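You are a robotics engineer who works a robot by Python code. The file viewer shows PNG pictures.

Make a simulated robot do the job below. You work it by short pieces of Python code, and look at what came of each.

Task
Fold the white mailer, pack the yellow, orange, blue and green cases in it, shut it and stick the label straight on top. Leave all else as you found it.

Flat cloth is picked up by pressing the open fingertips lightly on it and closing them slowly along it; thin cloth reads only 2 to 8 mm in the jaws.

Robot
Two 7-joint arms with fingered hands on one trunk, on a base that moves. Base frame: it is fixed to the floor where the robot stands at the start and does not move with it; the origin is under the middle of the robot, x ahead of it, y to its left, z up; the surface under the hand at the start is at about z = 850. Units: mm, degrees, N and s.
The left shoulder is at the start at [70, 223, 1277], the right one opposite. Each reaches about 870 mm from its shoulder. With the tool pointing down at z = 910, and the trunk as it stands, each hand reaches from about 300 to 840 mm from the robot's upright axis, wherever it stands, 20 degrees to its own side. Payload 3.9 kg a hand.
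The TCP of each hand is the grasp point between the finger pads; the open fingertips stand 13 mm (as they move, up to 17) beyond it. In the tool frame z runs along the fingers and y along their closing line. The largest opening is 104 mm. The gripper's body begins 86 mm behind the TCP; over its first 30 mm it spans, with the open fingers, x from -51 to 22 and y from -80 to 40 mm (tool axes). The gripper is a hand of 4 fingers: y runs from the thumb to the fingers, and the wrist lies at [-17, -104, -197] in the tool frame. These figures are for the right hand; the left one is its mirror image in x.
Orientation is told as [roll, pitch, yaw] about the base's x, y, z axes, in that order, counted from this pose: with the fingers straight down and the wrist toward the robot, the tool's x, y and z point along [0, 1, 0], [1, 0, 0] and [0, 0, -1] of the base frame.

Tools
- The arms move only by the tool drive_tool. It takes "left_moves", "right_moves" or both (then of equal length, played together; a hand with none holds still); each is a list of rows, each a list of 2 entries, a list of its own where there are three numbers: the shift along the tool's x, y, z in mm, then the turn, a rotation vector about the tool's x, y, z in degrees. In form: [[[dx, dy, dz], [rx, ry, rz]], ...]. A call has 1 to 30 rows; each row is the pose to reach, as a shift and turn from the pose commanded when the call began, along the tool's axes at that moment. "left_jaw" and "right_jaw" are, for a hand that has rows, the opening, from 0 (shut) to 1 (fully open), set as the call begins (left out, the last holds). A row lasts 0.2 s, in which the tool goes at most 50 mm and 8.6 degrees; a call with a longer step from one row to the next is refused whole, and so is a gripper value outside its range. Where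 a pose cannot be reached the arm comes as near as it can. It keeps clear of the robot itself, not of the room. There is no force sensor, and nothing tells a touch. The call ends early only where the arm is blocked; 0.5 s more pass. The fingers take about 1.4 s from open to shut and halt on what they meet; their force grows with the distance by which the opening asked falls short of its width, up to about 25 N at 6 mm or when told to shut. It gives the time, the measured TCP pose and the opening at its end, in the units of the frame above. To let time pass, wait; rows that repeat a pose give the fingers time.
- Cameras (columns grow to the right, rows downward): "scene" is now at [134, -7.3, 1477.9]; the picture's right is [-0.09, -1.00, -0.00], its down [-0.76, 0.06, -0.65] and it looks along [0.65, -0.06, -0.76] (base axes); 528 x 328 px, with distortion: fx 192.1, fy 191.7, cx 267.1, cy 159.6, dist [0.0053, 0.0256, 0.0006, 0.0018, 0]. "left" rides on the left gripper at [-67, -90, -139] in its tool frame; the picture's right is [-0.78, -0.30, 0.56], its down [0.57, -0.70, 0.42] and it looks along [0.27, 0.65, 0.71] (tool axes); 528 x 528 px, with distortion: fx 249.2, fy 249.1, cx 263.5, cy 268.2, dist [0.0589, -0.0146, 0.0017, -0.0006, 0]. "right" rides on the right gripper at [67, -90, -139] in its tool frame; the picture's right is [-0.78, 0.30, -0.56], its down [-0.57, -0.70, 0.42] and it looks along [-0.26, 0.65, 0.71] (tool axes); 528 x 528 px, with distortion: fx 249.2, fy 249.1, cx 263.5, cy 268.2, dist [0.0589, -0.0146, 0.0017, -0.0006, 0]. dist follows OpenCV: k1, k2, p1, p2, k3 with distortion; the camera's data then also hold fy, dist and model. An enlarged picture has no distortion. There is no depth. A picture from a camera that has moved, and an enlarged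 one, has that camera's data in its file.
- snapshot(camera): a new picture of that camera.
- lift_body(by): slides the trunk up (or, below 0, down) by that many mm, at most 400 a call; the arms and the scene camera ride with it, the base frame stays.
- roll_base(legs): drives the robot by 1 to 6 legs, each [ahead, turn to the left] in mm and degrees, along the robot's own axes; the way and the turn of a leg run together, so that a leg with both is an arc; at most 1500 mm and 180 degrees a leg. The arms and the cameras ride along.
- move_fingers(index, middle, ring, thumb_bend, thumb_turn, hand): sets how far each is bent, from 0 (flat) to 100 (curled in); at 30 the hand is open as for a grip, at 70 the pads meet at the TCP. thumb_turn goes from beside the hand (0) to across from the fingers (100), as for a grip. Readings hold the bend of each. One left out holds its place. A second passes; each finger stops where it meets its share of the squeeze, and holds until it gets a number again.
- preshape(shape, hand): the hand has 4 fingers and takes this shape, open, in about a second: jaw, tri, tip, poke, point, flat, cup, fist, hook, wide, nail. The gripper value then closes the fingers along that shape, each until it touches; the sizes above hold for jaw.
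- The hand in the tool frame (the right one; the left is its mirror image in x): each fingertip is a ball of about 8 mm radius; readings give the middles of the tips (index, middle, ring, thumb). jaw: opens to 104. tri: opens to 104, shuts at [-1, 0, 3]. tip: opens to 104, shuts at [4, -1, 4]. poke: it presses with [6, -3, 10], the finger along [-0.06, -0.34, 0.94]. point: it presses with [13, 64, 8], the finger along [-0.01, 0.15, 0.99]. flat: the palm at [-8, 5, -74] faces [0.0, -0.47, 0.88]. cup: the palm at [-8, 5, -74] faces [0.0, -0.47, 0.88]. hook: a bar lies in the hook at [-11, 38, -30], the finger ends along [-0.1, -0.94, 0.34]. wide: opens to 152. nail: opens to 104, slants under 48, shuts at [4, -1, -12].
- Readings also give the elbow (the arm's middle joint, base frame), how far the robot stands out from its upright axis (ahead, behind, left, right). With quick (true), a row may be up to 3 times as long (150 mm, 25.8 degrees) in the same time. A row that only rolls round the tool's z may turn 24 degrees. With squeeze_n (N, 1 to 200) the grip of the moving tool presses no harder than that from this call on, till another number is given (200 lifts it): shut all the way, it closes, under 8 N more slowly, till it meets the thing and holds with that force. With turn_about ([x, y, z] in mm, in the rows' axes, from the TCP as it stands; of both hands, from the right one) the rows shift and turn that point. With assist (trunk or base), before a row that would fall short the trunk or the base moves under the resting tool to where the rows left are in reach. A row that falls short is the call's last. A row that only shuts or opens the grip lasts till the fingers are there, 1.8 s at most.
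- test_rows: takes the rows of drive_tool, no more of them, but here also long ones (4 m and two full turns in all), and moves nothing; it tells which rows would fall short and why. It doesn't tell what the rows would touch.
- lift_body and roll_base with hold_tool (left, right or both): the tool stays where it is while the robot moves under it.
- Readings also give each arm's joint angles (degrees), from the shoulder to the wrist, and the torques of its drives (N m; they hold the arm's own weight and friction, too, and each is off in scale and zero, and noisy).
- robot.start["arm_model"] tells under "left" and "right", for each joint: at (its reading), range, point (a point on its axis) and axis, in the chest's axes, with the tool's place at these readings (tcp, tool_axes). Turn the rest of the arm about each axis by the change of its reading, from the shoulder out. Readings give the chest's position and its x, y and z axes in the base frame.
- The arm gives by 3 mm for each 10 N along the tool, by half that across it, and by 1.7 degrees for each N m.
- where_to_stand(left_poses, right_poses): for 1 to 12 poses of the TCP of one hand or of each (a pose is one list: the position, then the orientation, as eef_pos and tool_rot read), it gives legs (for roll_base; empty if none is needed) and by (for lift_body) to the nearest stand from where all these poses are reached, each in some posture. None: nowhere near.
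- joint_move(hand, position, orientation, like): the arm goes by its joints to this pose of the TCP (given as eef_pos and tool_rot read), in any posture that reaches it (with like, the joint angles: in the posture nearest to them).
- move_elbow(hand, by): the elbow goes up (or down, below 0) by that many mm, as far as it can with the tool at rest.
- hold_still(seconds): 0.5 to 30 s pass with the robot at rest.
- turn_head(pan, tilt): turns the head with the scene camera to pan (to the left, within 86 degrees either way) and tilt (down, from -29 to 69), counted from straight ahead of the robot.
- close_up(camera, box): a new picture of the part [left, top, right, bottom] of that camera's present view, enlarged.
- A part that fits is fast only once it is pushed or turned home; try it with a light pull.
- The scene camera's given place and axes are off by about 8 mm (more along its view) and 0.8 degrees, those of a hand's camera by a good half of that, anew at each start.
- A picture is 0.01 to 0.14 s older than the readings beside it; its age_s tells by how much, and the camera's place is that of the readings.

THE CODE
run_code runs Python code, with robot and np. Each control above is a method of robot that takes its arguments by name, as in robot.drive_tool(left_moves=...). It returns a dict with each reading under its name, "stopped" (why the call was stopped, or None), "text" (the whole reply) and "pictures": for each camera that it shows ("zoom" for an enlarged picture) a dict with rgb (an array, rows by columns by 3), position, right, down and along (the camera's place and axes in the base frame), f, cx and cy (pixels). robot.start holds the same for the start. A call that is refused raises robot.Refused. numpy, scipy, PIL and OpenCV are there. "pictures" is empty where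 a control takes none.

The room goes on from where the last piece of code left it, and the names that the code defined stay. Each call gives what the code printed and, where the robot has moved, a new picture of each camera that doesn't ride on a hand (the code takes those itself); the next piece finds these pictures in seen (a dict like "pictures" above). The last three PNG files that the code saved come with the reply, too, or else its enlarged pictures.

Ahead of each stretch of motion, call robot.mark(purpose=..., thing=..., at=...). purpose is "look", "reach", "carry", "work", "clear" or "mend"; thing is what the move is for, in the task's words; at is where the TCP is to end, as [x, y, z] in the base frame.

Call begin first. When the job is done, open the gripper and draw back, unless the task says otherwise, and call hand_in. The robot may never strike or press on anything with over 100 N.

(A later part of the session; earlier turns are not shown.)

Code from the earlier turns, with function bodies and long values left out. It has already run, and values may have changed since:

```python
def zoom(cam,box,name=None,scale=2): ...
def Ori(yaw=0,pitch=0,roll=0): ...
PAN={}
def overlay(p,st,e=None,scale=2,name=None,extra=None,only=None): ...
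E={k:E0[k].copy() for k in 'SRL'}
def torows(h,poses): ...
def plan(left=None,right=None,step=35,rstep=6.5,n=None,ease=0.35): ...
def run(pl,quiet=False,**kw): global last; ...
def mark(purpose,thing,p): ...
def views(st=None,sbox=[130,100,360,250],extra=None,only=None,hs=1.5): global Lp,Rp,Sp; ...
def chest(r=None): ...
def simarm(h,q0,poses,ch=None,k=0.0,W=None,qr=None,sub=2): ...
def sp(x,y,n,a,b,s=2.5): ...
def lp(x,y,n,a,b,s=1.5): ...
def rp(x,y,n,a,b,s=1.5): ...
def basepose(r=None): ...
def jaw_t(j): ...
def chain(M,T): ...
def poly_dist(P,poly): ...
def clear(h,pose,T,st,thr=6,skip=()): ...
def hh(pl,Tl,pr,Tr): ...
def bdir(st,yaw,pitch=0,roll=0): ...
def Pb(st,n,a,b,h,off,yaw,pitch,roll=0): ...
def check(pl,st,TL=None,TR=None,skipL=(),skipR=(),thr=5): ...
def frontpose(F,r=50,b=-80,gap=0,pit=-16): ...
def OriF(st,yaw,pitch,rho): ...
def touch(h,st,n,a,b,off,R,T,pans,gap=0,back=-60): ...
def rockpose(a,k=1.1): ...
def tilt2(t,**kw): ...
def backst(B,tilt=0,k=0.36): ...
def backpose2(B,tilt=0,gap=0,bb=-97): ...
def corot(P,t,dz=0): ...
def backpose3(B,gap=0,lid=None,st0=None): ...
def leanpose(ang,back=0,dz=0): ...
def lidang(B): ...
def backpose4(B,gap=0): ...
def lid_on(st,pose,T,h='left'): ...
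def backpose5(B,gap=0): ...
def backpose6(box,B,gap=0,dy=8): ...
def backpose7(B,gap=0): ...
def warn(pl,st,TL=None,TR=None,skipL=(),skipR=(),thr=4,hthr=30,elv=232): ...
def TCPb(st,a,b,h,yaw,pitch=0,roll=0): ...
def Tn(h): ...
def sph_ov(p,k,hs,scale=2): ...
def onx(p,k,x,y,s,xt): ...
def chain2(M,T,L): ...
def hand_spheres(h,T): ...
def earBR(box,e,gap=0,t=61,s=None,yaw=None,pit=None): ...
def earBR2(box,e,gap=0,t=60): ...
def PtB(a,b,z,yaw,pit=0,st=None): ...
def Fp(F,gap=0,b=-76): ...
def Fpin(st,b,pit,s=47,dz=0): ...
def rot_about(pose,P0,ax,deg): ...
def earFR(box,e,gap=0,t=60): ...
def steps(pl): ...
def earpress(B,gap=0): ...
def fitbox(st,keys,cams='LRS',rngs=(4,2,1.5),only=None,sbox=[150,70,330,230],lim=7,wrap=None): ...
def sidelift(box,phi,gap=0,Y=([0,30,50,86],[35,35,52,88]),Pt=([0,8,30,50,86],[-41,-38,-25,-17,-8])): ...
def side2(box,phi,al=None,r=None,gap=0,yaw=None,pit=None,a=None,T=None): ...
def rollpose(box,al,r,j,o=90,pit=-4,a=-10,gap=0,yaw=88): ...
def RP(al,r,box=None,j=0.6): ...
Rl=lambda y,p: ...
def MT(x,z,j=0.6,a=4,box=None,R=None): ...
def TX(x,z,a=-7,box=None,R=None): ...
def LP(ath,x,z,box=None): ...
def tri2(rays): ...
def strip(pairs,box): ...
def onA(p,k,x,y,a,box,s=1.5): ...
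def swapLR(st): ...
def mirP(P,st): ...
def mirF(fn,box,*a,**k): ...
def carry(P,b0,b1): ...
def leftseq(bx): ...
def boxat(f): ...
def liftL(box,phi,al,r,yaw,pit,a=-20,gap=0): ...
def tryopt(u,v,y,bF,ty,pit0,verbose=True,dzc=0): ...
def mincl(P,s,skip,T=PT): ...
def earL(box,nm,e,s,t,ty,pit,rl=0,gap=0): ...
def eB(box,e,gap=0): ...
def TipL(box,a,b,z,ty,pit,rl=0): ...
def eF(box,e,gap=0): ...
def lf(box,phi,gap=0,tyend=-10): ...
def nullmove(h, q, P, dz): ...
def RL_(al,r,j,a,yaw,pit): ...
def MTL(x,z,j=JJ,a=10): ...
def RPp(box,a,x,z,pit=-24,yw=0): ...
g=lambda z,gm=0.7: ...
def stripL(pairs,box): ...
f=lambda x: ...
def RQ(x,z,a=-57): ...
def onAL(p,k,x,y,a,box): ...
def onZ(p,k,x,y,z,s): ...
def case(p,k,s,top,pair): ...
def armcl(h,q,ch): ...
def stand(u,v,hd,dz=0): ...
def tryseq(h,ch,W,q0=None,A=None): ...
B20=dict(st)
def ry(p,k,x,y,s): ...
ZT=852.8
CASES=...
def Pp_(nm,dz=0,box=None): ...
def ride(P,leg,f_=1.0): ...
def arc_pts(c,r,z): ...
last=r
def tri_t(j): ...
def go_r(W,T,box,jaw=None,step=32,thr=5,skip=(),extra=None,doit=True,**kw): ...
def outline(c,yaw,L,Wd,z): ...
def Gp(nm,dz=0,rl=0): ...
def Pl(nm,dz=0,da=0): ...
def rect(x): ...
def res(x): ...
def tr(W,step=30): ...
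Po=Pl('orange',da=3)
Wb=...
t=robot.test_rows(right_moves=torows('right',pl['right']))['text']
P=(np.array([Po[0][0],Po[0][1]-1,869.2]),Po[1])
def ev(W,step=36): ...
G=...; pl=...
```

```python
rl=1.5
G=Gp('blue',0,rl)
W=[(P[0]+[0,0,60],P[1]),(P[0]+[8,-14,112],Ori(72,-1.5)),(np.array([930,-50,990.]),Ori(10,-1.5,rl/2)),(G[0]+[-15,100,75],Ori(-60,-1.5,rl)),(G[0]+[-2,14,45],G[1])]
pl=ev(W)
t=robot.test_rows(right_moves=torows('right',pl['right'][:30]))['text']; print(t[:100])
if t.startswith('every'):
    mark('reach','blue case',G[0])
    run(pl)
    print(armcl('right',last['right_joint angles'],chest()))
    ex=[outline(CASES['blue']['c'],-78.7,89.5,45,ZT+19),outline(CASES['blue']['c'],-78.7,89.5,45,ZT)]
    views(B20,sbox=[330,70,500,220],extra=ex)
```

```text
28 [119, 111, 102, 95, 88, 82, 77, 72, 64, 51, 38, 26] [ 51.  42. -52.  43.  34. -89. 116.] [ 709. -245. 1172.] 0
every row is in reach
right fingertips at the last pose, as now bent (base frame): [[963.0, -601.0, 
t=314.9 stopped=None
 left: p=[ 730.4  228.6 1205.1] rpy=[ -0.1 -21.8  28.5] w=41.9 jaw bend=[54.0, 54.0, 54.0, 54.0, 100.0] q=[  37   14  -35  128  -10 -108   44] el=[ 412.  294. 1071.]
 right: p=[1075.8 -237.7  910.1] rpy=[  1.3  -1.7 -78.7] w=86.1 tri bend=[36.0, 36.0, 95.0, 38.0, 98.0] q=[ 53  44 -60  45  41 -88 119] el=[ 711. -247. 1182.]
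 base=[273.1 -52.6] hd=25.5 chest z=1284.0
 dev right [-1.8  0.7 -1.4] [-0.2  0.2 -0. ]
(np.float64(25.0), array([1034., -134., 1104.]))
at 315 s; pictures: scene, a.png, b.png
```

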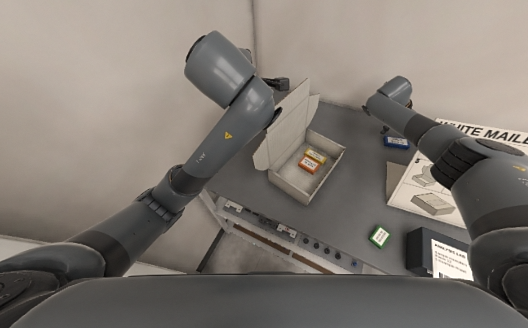

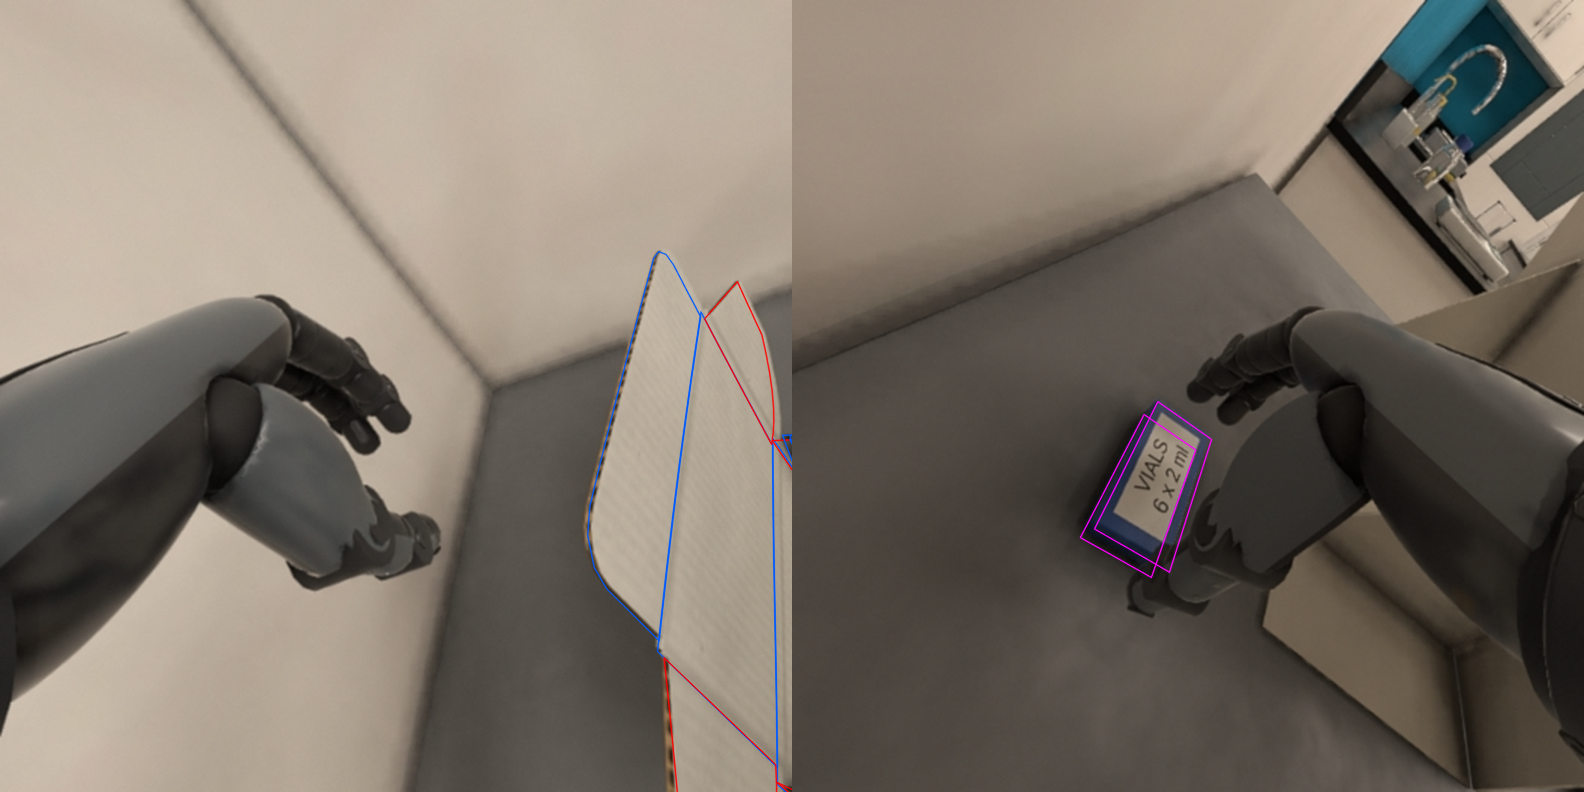

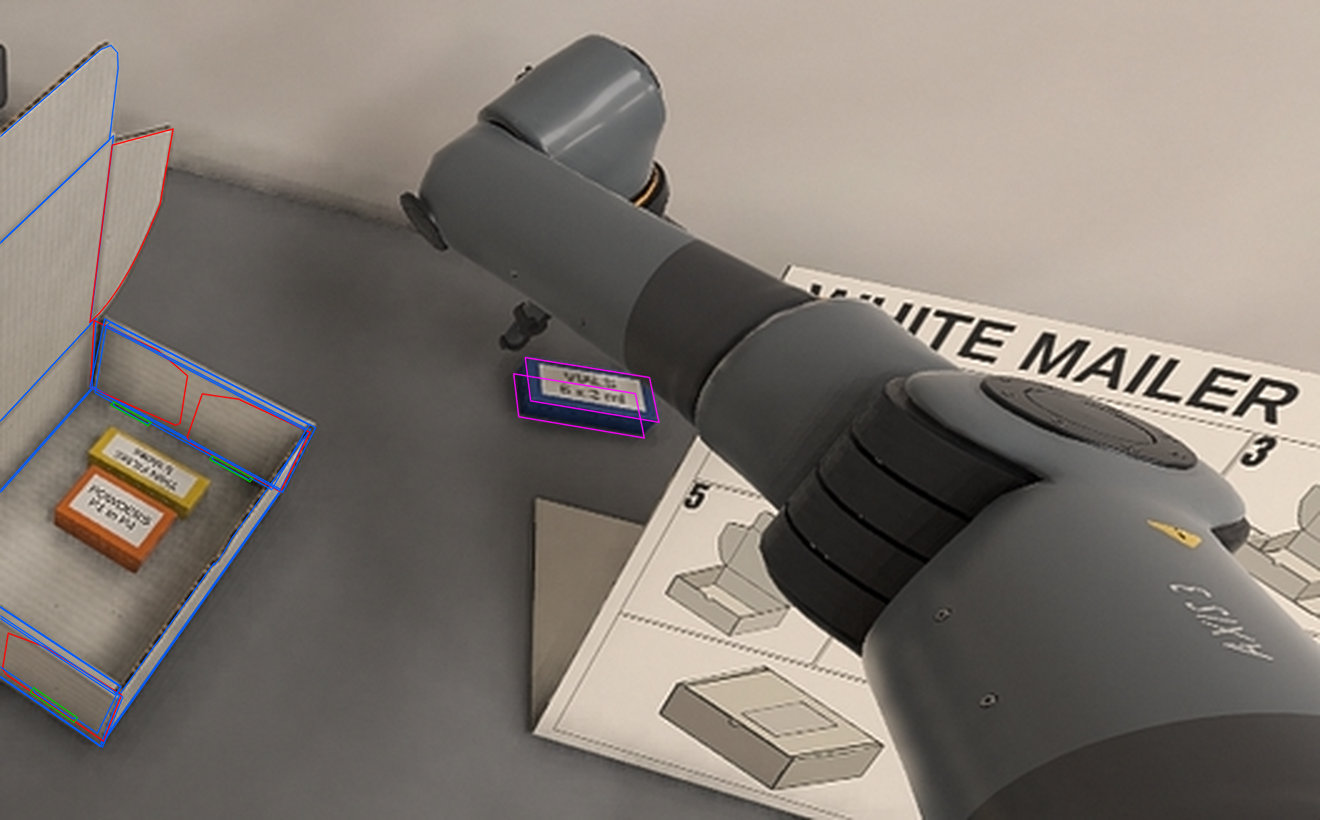

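```python
Zb=zoom('right',[175,255,305,395]); z=dict(Zb); z['rgb']=np.clip((Zb['rgb']/Zb['rgb'].max())**0.7*255,0,255).astype(np.uint8)
overlay(z,None,E['R'],2,'a.png',extra=ex)
Zg=zoom('scene',[355,215,405,260]); 
overlay(Zg,None,E['S'],2,'b.png',extra=[outline(CASES['green']['c'],-20,57,38,ZT+20),outline(CASES['green']['c'],-20,57,38,ZT)])
pl=ev([(G[0]+[1.5,0,22],G[1]),(G[0]+[1.5,-0.5,1],G[1])],14)
```

```text
5 [20, 18, 19, 23, 28] [ 55.  35. -62.  26.  41. -78. 115.] [ 709. -207. 1167.] 0
at 315 s; pictures: a.png, b.png
```

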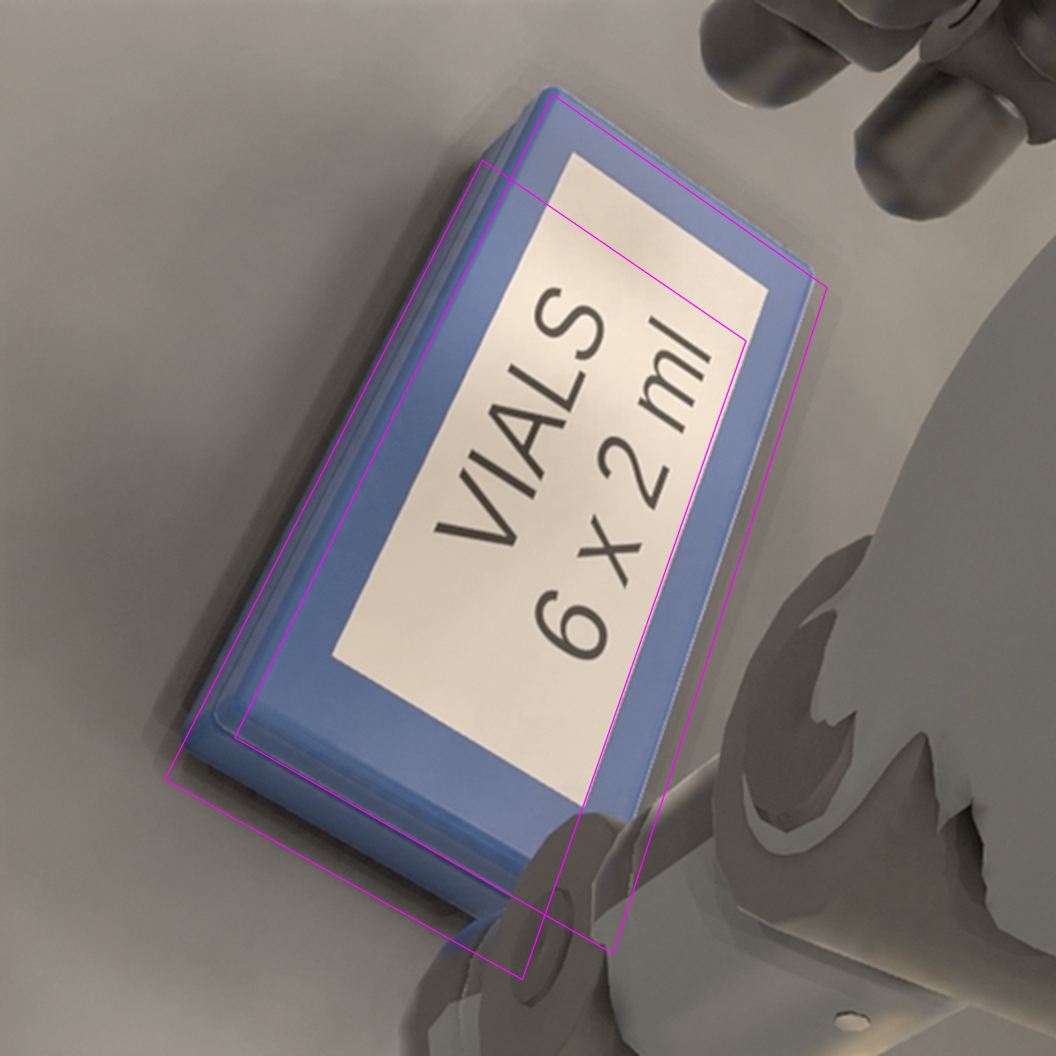

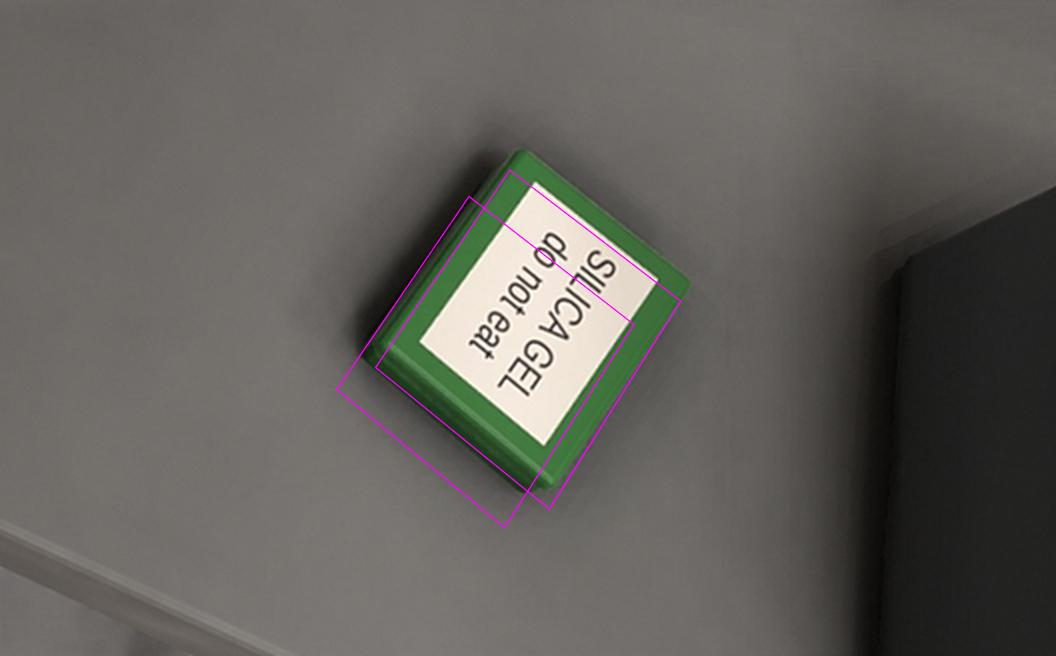

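```python
O=np.array([onZ(Zb,'R',x,y,ZT+19,2) for x,y in [(573,152),(768,289),(332,656)]]); cb=(O[1]+O[2])/2; d=O[0]-O[2]; yb=np.degrees(np.arctan2(d[1],d[0])); print(cb,yb,np.linalg.norm(d))
CASES['blue'].update(c=cb[:2],yaw=yb,L=88)
G=Gp('blue',0,rl); G=(G[0]+[1.5,-0.5,1.5],G[1])
pl=ev([(G[0]+[0,0,24],G[1]),G],14)
t=robot.test_rows(right_moves=torows('right',pl['right']))['text']; print(t[:60])
if t.startswith('every') and np.linalg.norm(cb[:2]-[1079.6,-252.4])<4:
    run(pl,right_jaw=1.0); print(last['right_fingertips'],armcl('right',last['right_joint angles'],chest()))
    views(B20,sbox=[330,70,500,220],extra=[outline(cb[:2],yb,88,44,ZT+19)])
```

```text
[1081.43275767 -254.93906017  871.8       ] -79.03021738522474 71.895095608123
5 [19, 16, 18, 23, 32] [ 57.  33. -64.  20.  43. -75. 113.] [ 709. -191. 1169.] 0
every row is in reach
right fingertips at the last pose, as 
t=316.2 stopped=None
 left: p=[ 730.2  229.  1205.1] rpy=[ -0.1 -21.8  28.5] w=41.9 jaw bend=[54.0, 54.0, 54.0, 54.0, 100.0] q=[  37   14  -35  128  -10 -108   44] el=[ 412.  294. 1071.]
 right: p=[1083.2 -254.   867.5] rpy=[  1.2  -1.8 -78.5] w=96.4 tri bend=[30.0, 30.0, 95.0, 35.0, 98.0] q=[ 56  34 -65  23  44 -76 114] el=[ 707. -202. 1168.]
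 base=[273.1 -52.6] hd=25.5 chest z=1284.0
 dev right [ 0.3  1.4 -0.5] [-0.4  0.2  0.5]
[[11.7, 58.0, 3.3], [-11.2, 59.2, 3.8], [-30.0, -7.7, -54.0], [0.2, -59.9, 1.0]] (np.float64(31.0), array([1040., -150., 1061.]))
at 318 s; pictures: scene, a.png, b.png
```

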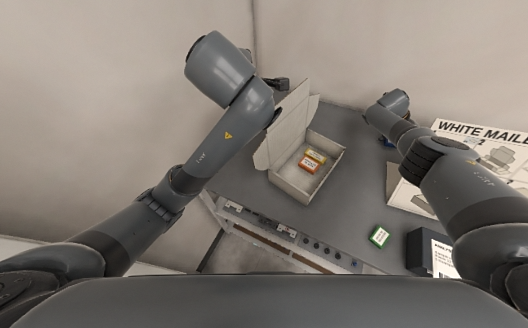

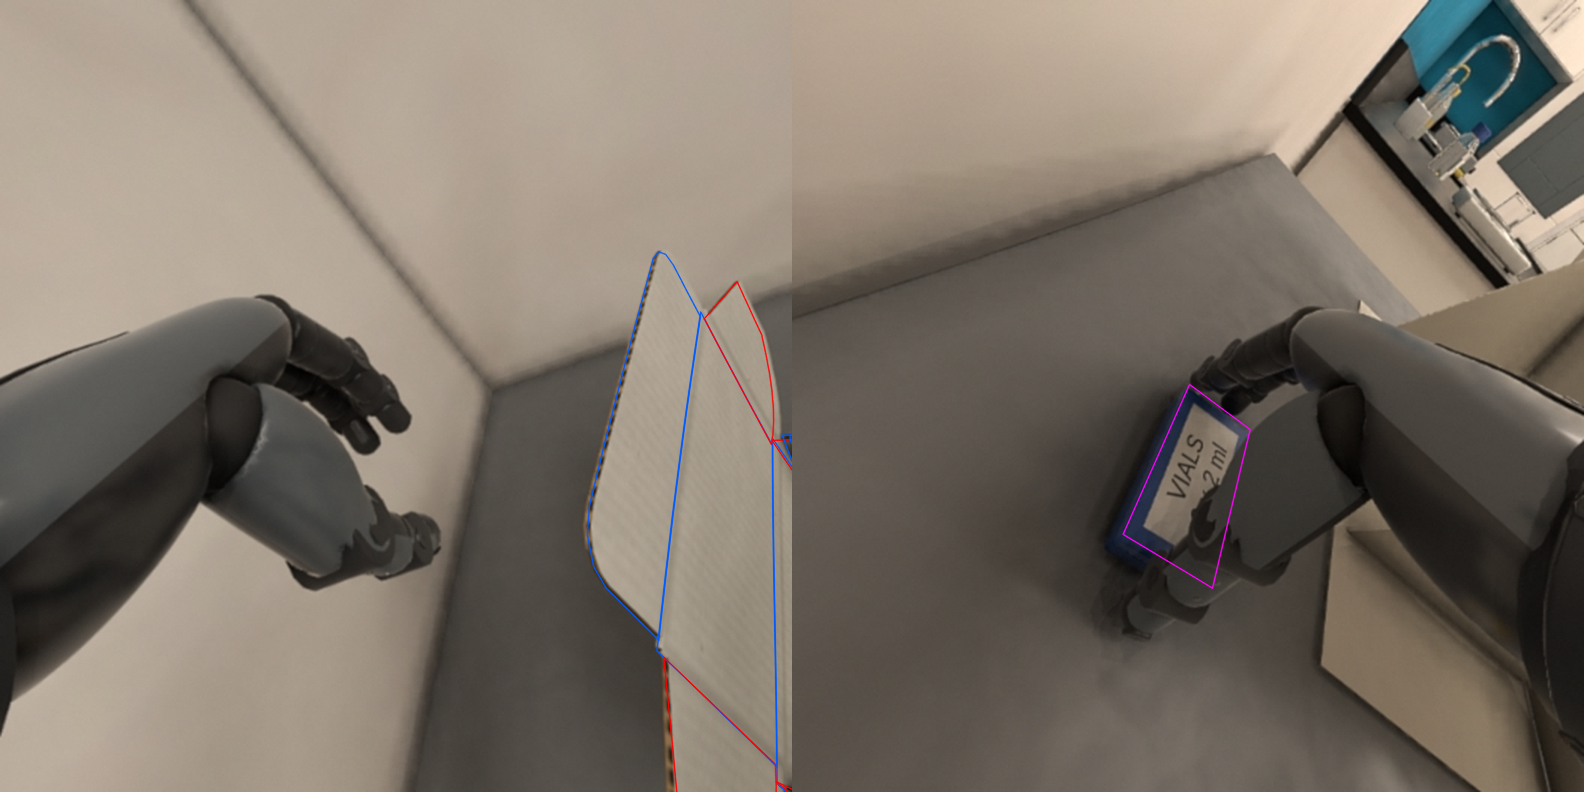

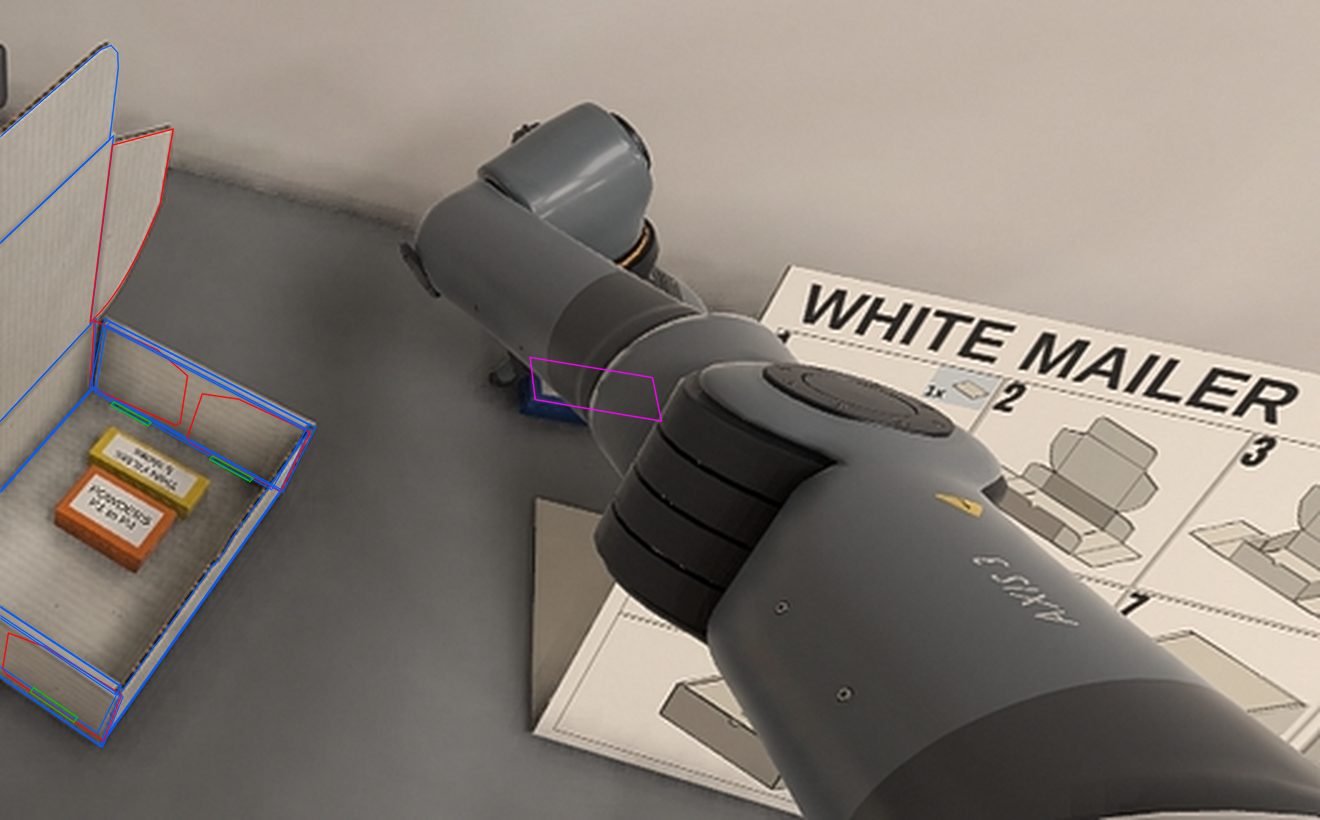

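```python
run({'right':[G]},right_jaw=0.0,squeeze_n=14)
print(last['right_fingertips'])
views(B20,sbox=[250,110,370,220])
Pb=(Pl('blue',da=-1)[0],bdir(B20,0,-1.5,rl))
W=[(G[0]+[-2,10,35],G[1]),(G[0]+[-18,100,80],Ori(-60,-1.5,rl)),(np.array([920,-50,995.]),Ori(5,-1.5,rl)),(Pb[0]+[22,-25,118],Ori(68,-1.5,rl)),(Pb[0]+[0,0,85],Pb[1]),(Pb[0]+[0,0,35],Pb[1])]
pl=ev(W); print([int(armcl('right',x[0],chest())[0]) for x in simarm('right',last['right_joint angles'],pl['right'][:8],k=0.01,sub=1)])
for p,R in pl['right'][2:]+[Pb]:
    c=clear('right',(p,R),np.array(last['right_fingertips']),B20,14)
    if c: print(p.round(),c)
print(clear('right',Pb,tri_t(0.97),B20,14))
```

```text
t=320.6 stopped=None
 left: p=[ 730.   228.5 1205.3] rpy=[ -0.1 -21.8  28.5] w=41.9 jaw bend=[54.0, 54.0, 54.0, 54.0, 100.0] q=[  37   14  -35  128  -10 -108   44] el=[ 412.  294. 1071.]
 right: p=[1082.2 -255.   869. ] rpy=[  1.4  -1.8 -78.6] w=91.3 tri bend=[34.0, 38.0, 95.0, 33.0, 98.0] q=[ 56  34 -65  23  44 -76 114] el=[ 707. -202. 1168.]
 base=[273.1 -52.6] hd=25.5 chest z=1284.0
 dev right [-0.8  0.5  1. ] [-0.3  0.   0.4]
[[12.1, 53.2, 5.6], [-11.1, 50.3, 3.6], [-30.0, -7.7, -54.0], [-0.1, -54.9, 3.1]]
28 [157, 158, 160, 161, 163, 166, 170, 175, 179, 172, 165, 158] [ 30.  65. -59. 122.  51. -40.  14.] [ 652. -386. 1177.] 0
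[22, 23, 31, 48, 65, 73, 80, 87]
[764.  50. 868.] {'base': 'th3:1', 'table': 'th3:3'}
{'base': 'mid3:3', 'F': 'th3:13', 'B': 'mid2:13', 'table': 'mid3:5'}
at 321 s; pictures: scene, a.png, b.png
```

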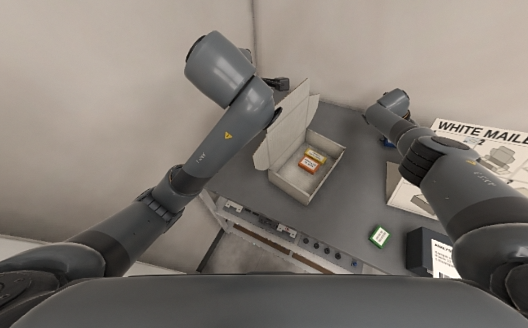

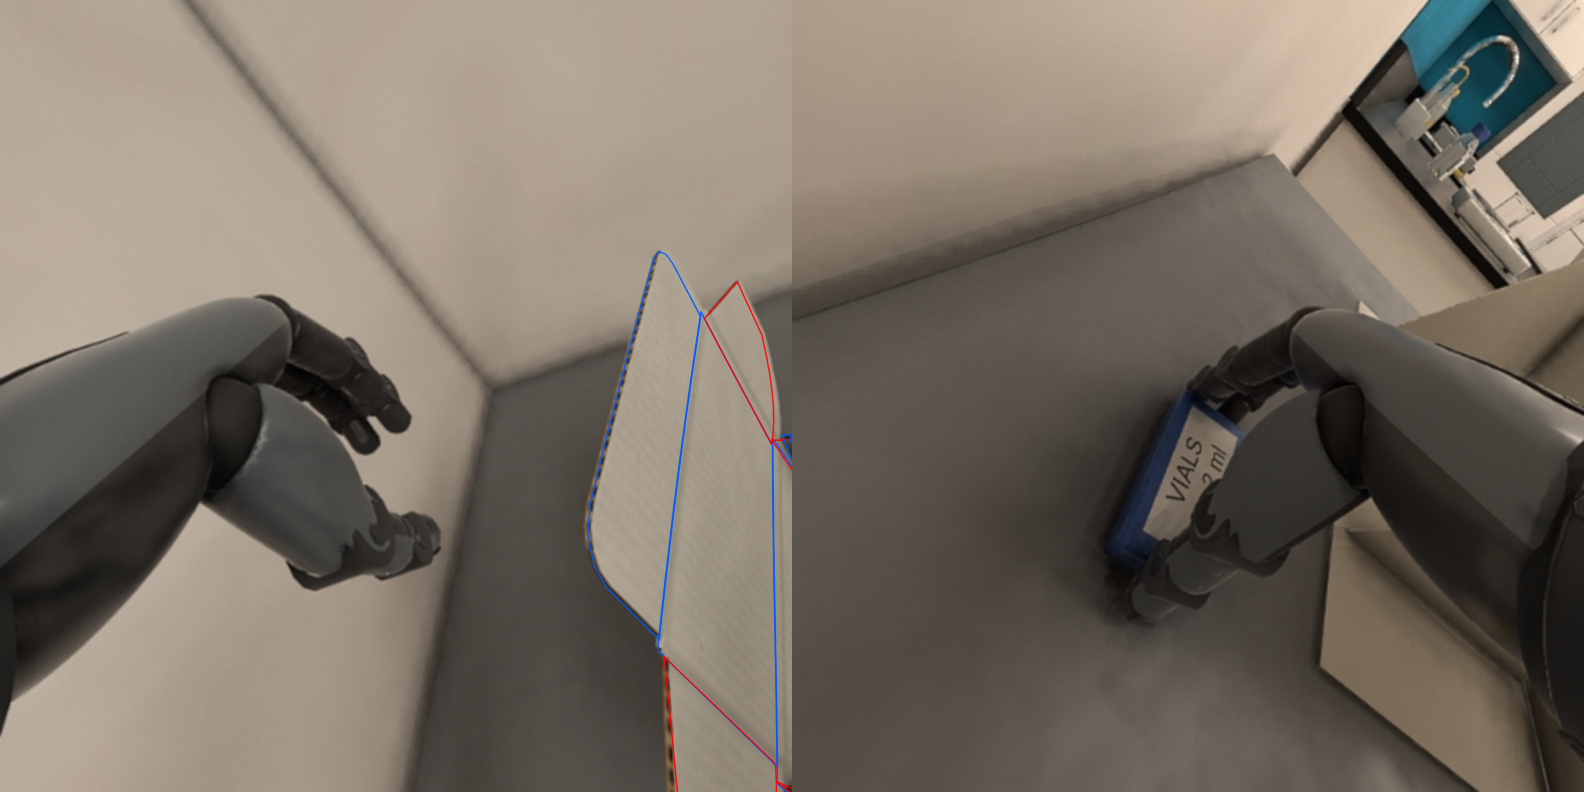

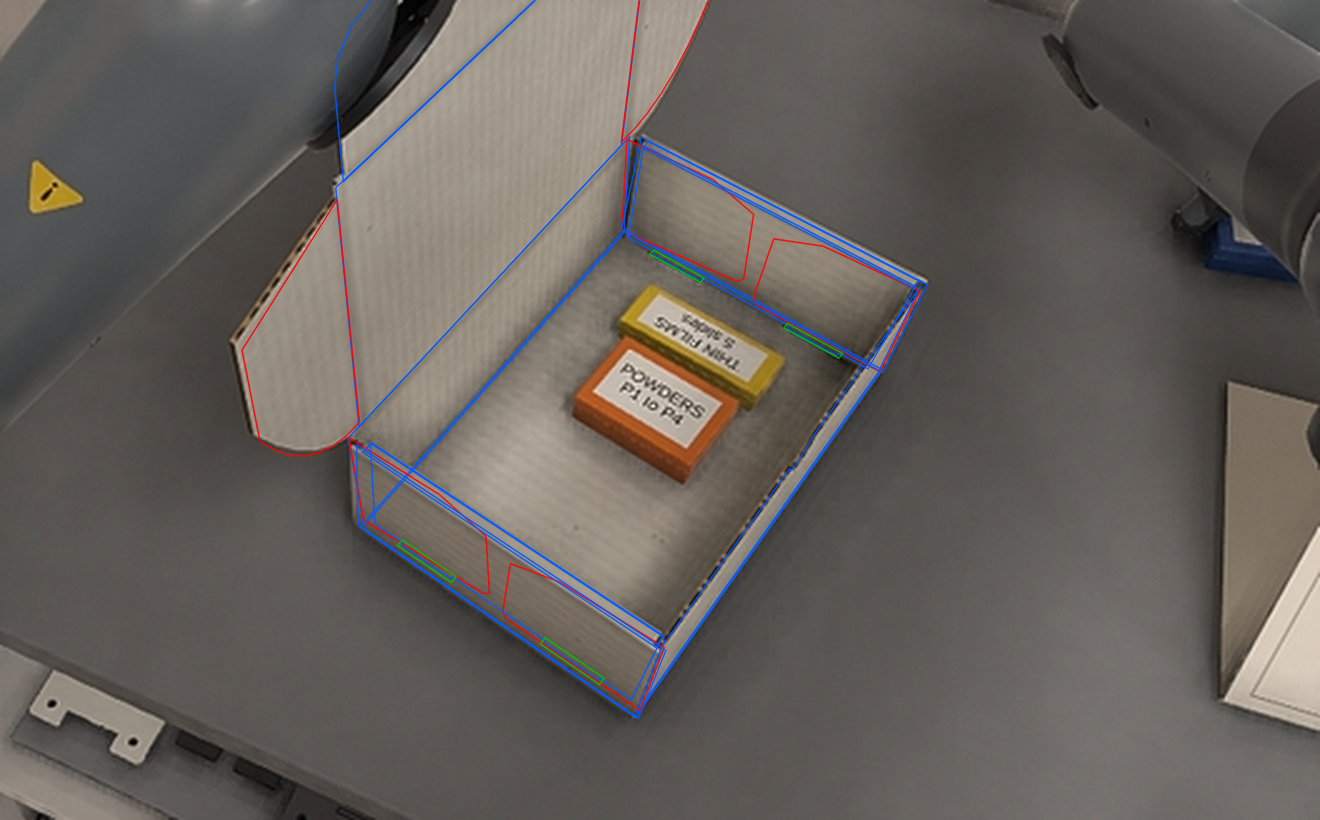

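```python
mark('carry','blue case',Pb[0])
r=run({'right':pl['right'][:3]},quiet=True); print(r['right_gripper_width'],r['right_fingertips'])
if 84<r['right_gripper_width']<93:
    run({'right':pl['right'][3:]})
print(last['right_fingertips'])
views(B20,sbox=[250,110,370,220],extra=[outline(Pb[0][:2],76.9,88,44,854.6)])
```

```text
dev right [-1.1  1.1 -0.8] [ 0.1 -0.1 -0.1]
89.6 [[11.0, 50.7, 4.7], [-11.1, 48.5, 4.0], [-30.5, -5.3, -62.4], [0.4, -52.7, 2.5]]
t=327.4 stopped=None
 left: p=[ 730.1  228.5 1205.3] rpy=[ -0.1 -21.8  28.5] w=41.9 jaw bend=[54.0, 54.0, 54.0, 54.0, 100.0] q=[  37   14  -35  128  -10 -108   45] el=[ 411.  297. 1073.]
 right: p=[762.6  50.  901.9] rpy=[ 1.3 -1.4 77. ] w=89.6 tri bend=[34.0, 38.0, 100.0, 35.0, 99.0] q=[ 40  70 -72 122  48 -33  21] el=[ 671. -379. 1209.]
 base=[273.1 -52.6] hd=25.5 chest z=1286.2
 dev right [-1.5 -0.3 -1.4] [-0.1 -0.2  0.1]
[[11.0, 50.7, 4.7], [-11.1, 48.5, 4.0], [-30.0, -4.7, -64.4], [0.4, -52.7, 2.5]]
at 327 s; pictures: scene, a.png, b.png
```

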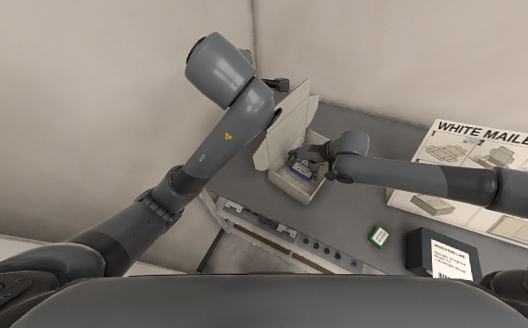

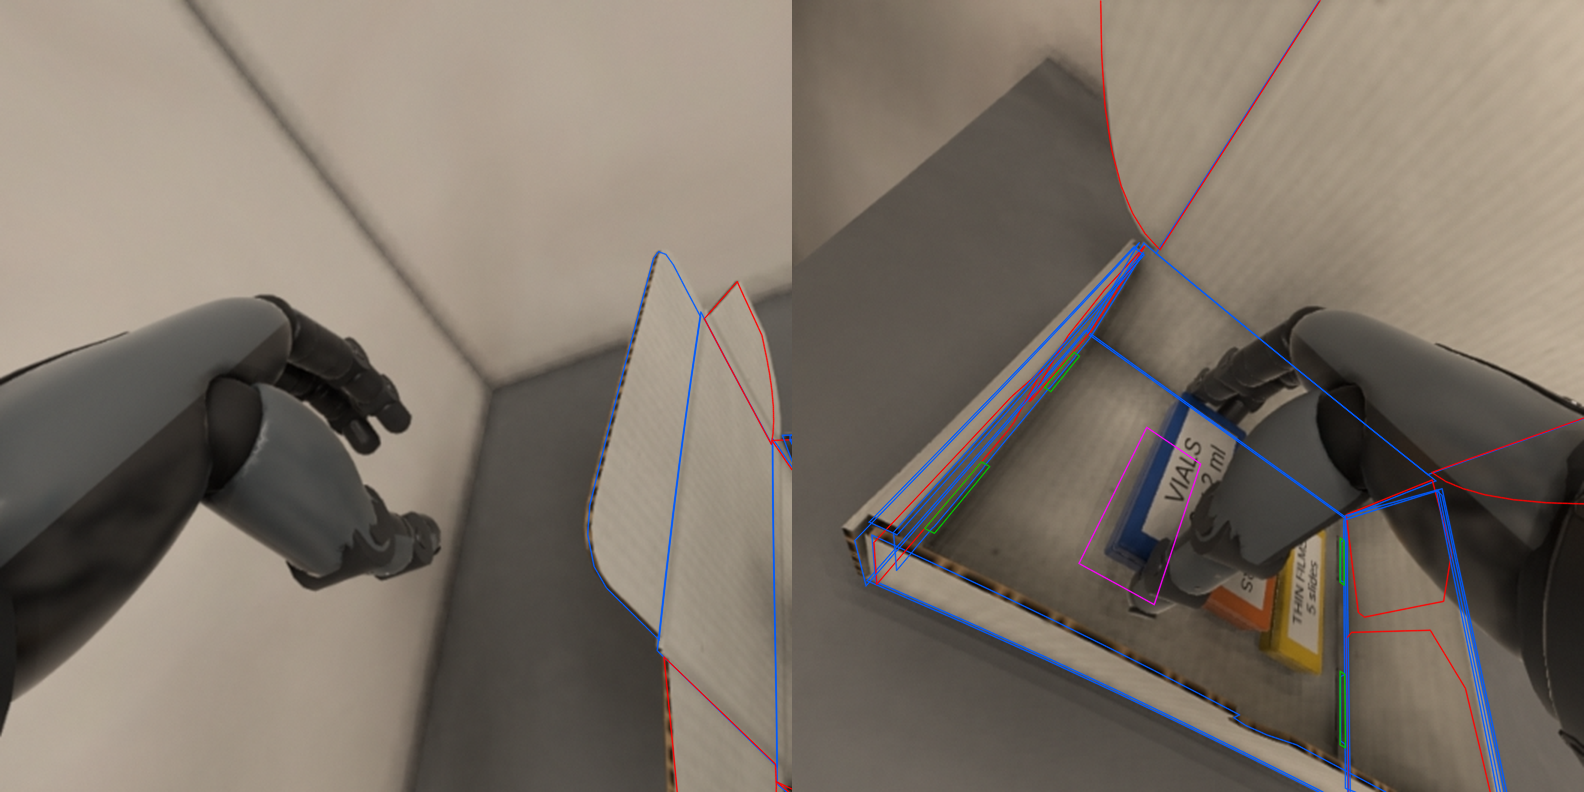

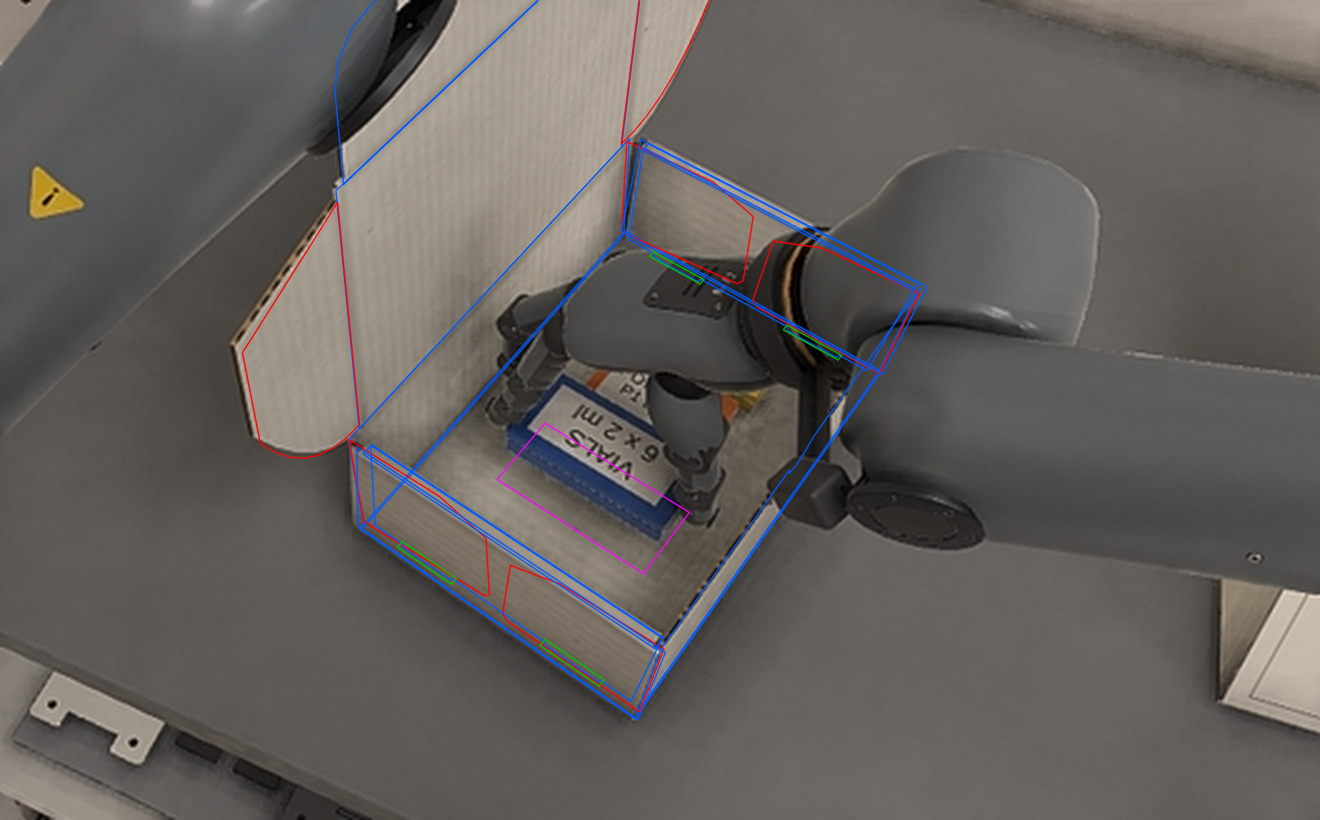

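```python
P=(np.array([Pb[0][0]+3,Pb[0][1]-0.5,870.3]),Pb[1])
run(plan(right=[P],step=14),quiet=True)
mark('clear','blue case',P[0]+[0,0,100])
run({'right':[P]},right_jaw=1.0)
print(last['right_fingertips'])
views(B20,sbox=[250,110,370,220])
O=np.array([onZ(Zg,'S',x,y,ZT+20,2) for x,y in [(535,182),(658,280),(544,445),(420,342)]]); d=O[0]+O[1]-O[2]-O[3]; print(O.mean(0),np.degrees(np.arctan2(d[1],d[0])),np.linalg.norm(O[0]-O[3]),np.linalg.norm(O[0]-O[1]))
print({k:(v['poly'][:,:2].round(1).tolist() if k in('lid','tuck','dL','dR','F') else '') for k,v in PAN.items()})
```

```text
dev right [-1.7 -0.7  2.1] [ 0.3 -0.2  0.1]
t=329.9 stopped=None
 left: p=[ 730.2  228.5 1205.3] rpy=[ -0.1 -21.8  28.5] w=41.9 jaw bend=[54.0, 54.0, 54.0, 54.0, 100.0] q=[  37   14  -35  128  -10 -108   45] el=[ 411.  296. 1075.]
 right: p=[764.3  50.6 868.6] rpy=[ 1.4 -1.4 76.9] w=101.4 tri bend=[31.0, 30.0, 95.0, 30.0, 98.0] q=[ 37  66 -73 117  46 -31  20] el=[ 666. -375. 1193.]
 base=[273.1 -52.6] hd=25.5 chest z=1286.2
 dev right [-2.8  0.7 -1.7] [-0.1 -0.1  0. ]
[[13.0, 58.5, 3.1], [-11.3, 60.8, 3.9], [-29.3, -7.2, -54.9], [0.1, -60.2, 0.9]]
[ 656.81886881 -239.50137759  872.8       ] -21.382635622804784 47.37431296662751 27.764253057415125
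{'base': '', 'F': [[-80.5, 121.0], [-154.2, 121.0], [-154.2, 11.5], [-146.0, 7.0], [-143.5, 0.0], [-146.0, -7.0], [-154.2, -11.5], [-154.2, -121.0], [-80.5, -121.0]], 'B': '', 'lid': [[153.5, 113.0], [310.5, 113.0], [310.5, -113.0], [153.5, -113.0]], 'tuck': [[310.0, 108.5], [357.0, 108.5], [368.0, 105.5], [376.5, 97.0], [379.5, 86.0], [379.5, -86.0], [376.5, -97.0], [368.0, -105.5], [357.0, -108.5], [310.0, -108.5]], 'eFL': '', 'eBL': '', 'oL': '', 'sL': '', 'iL': '', 'dL': [[156.5, 112.5], [158.5, 123.0], [163.0, 133.0], [170.0, 143.0], [180.0, 153.0], [192.0, 162.0], [206.0, 170.0], [222.3, 177.9], [282.2, 177.9], [304.0, 113.0]], 'eFR': '', 'eBR': '', 'oR': '', 'sR': '', 'iR': '', 'dR': [[156.5, -112.5], [158.5, -123.0], [163.0, -133.0], [170.0, -143.0], [180.0, -153.0], [192.0, -162.0], [206.0, -170.0], [222.3, -177.9], [282.2, -177.9], [304.0, -113.0]]}
at 330 s; pictures: scene, a.png, b.png
```

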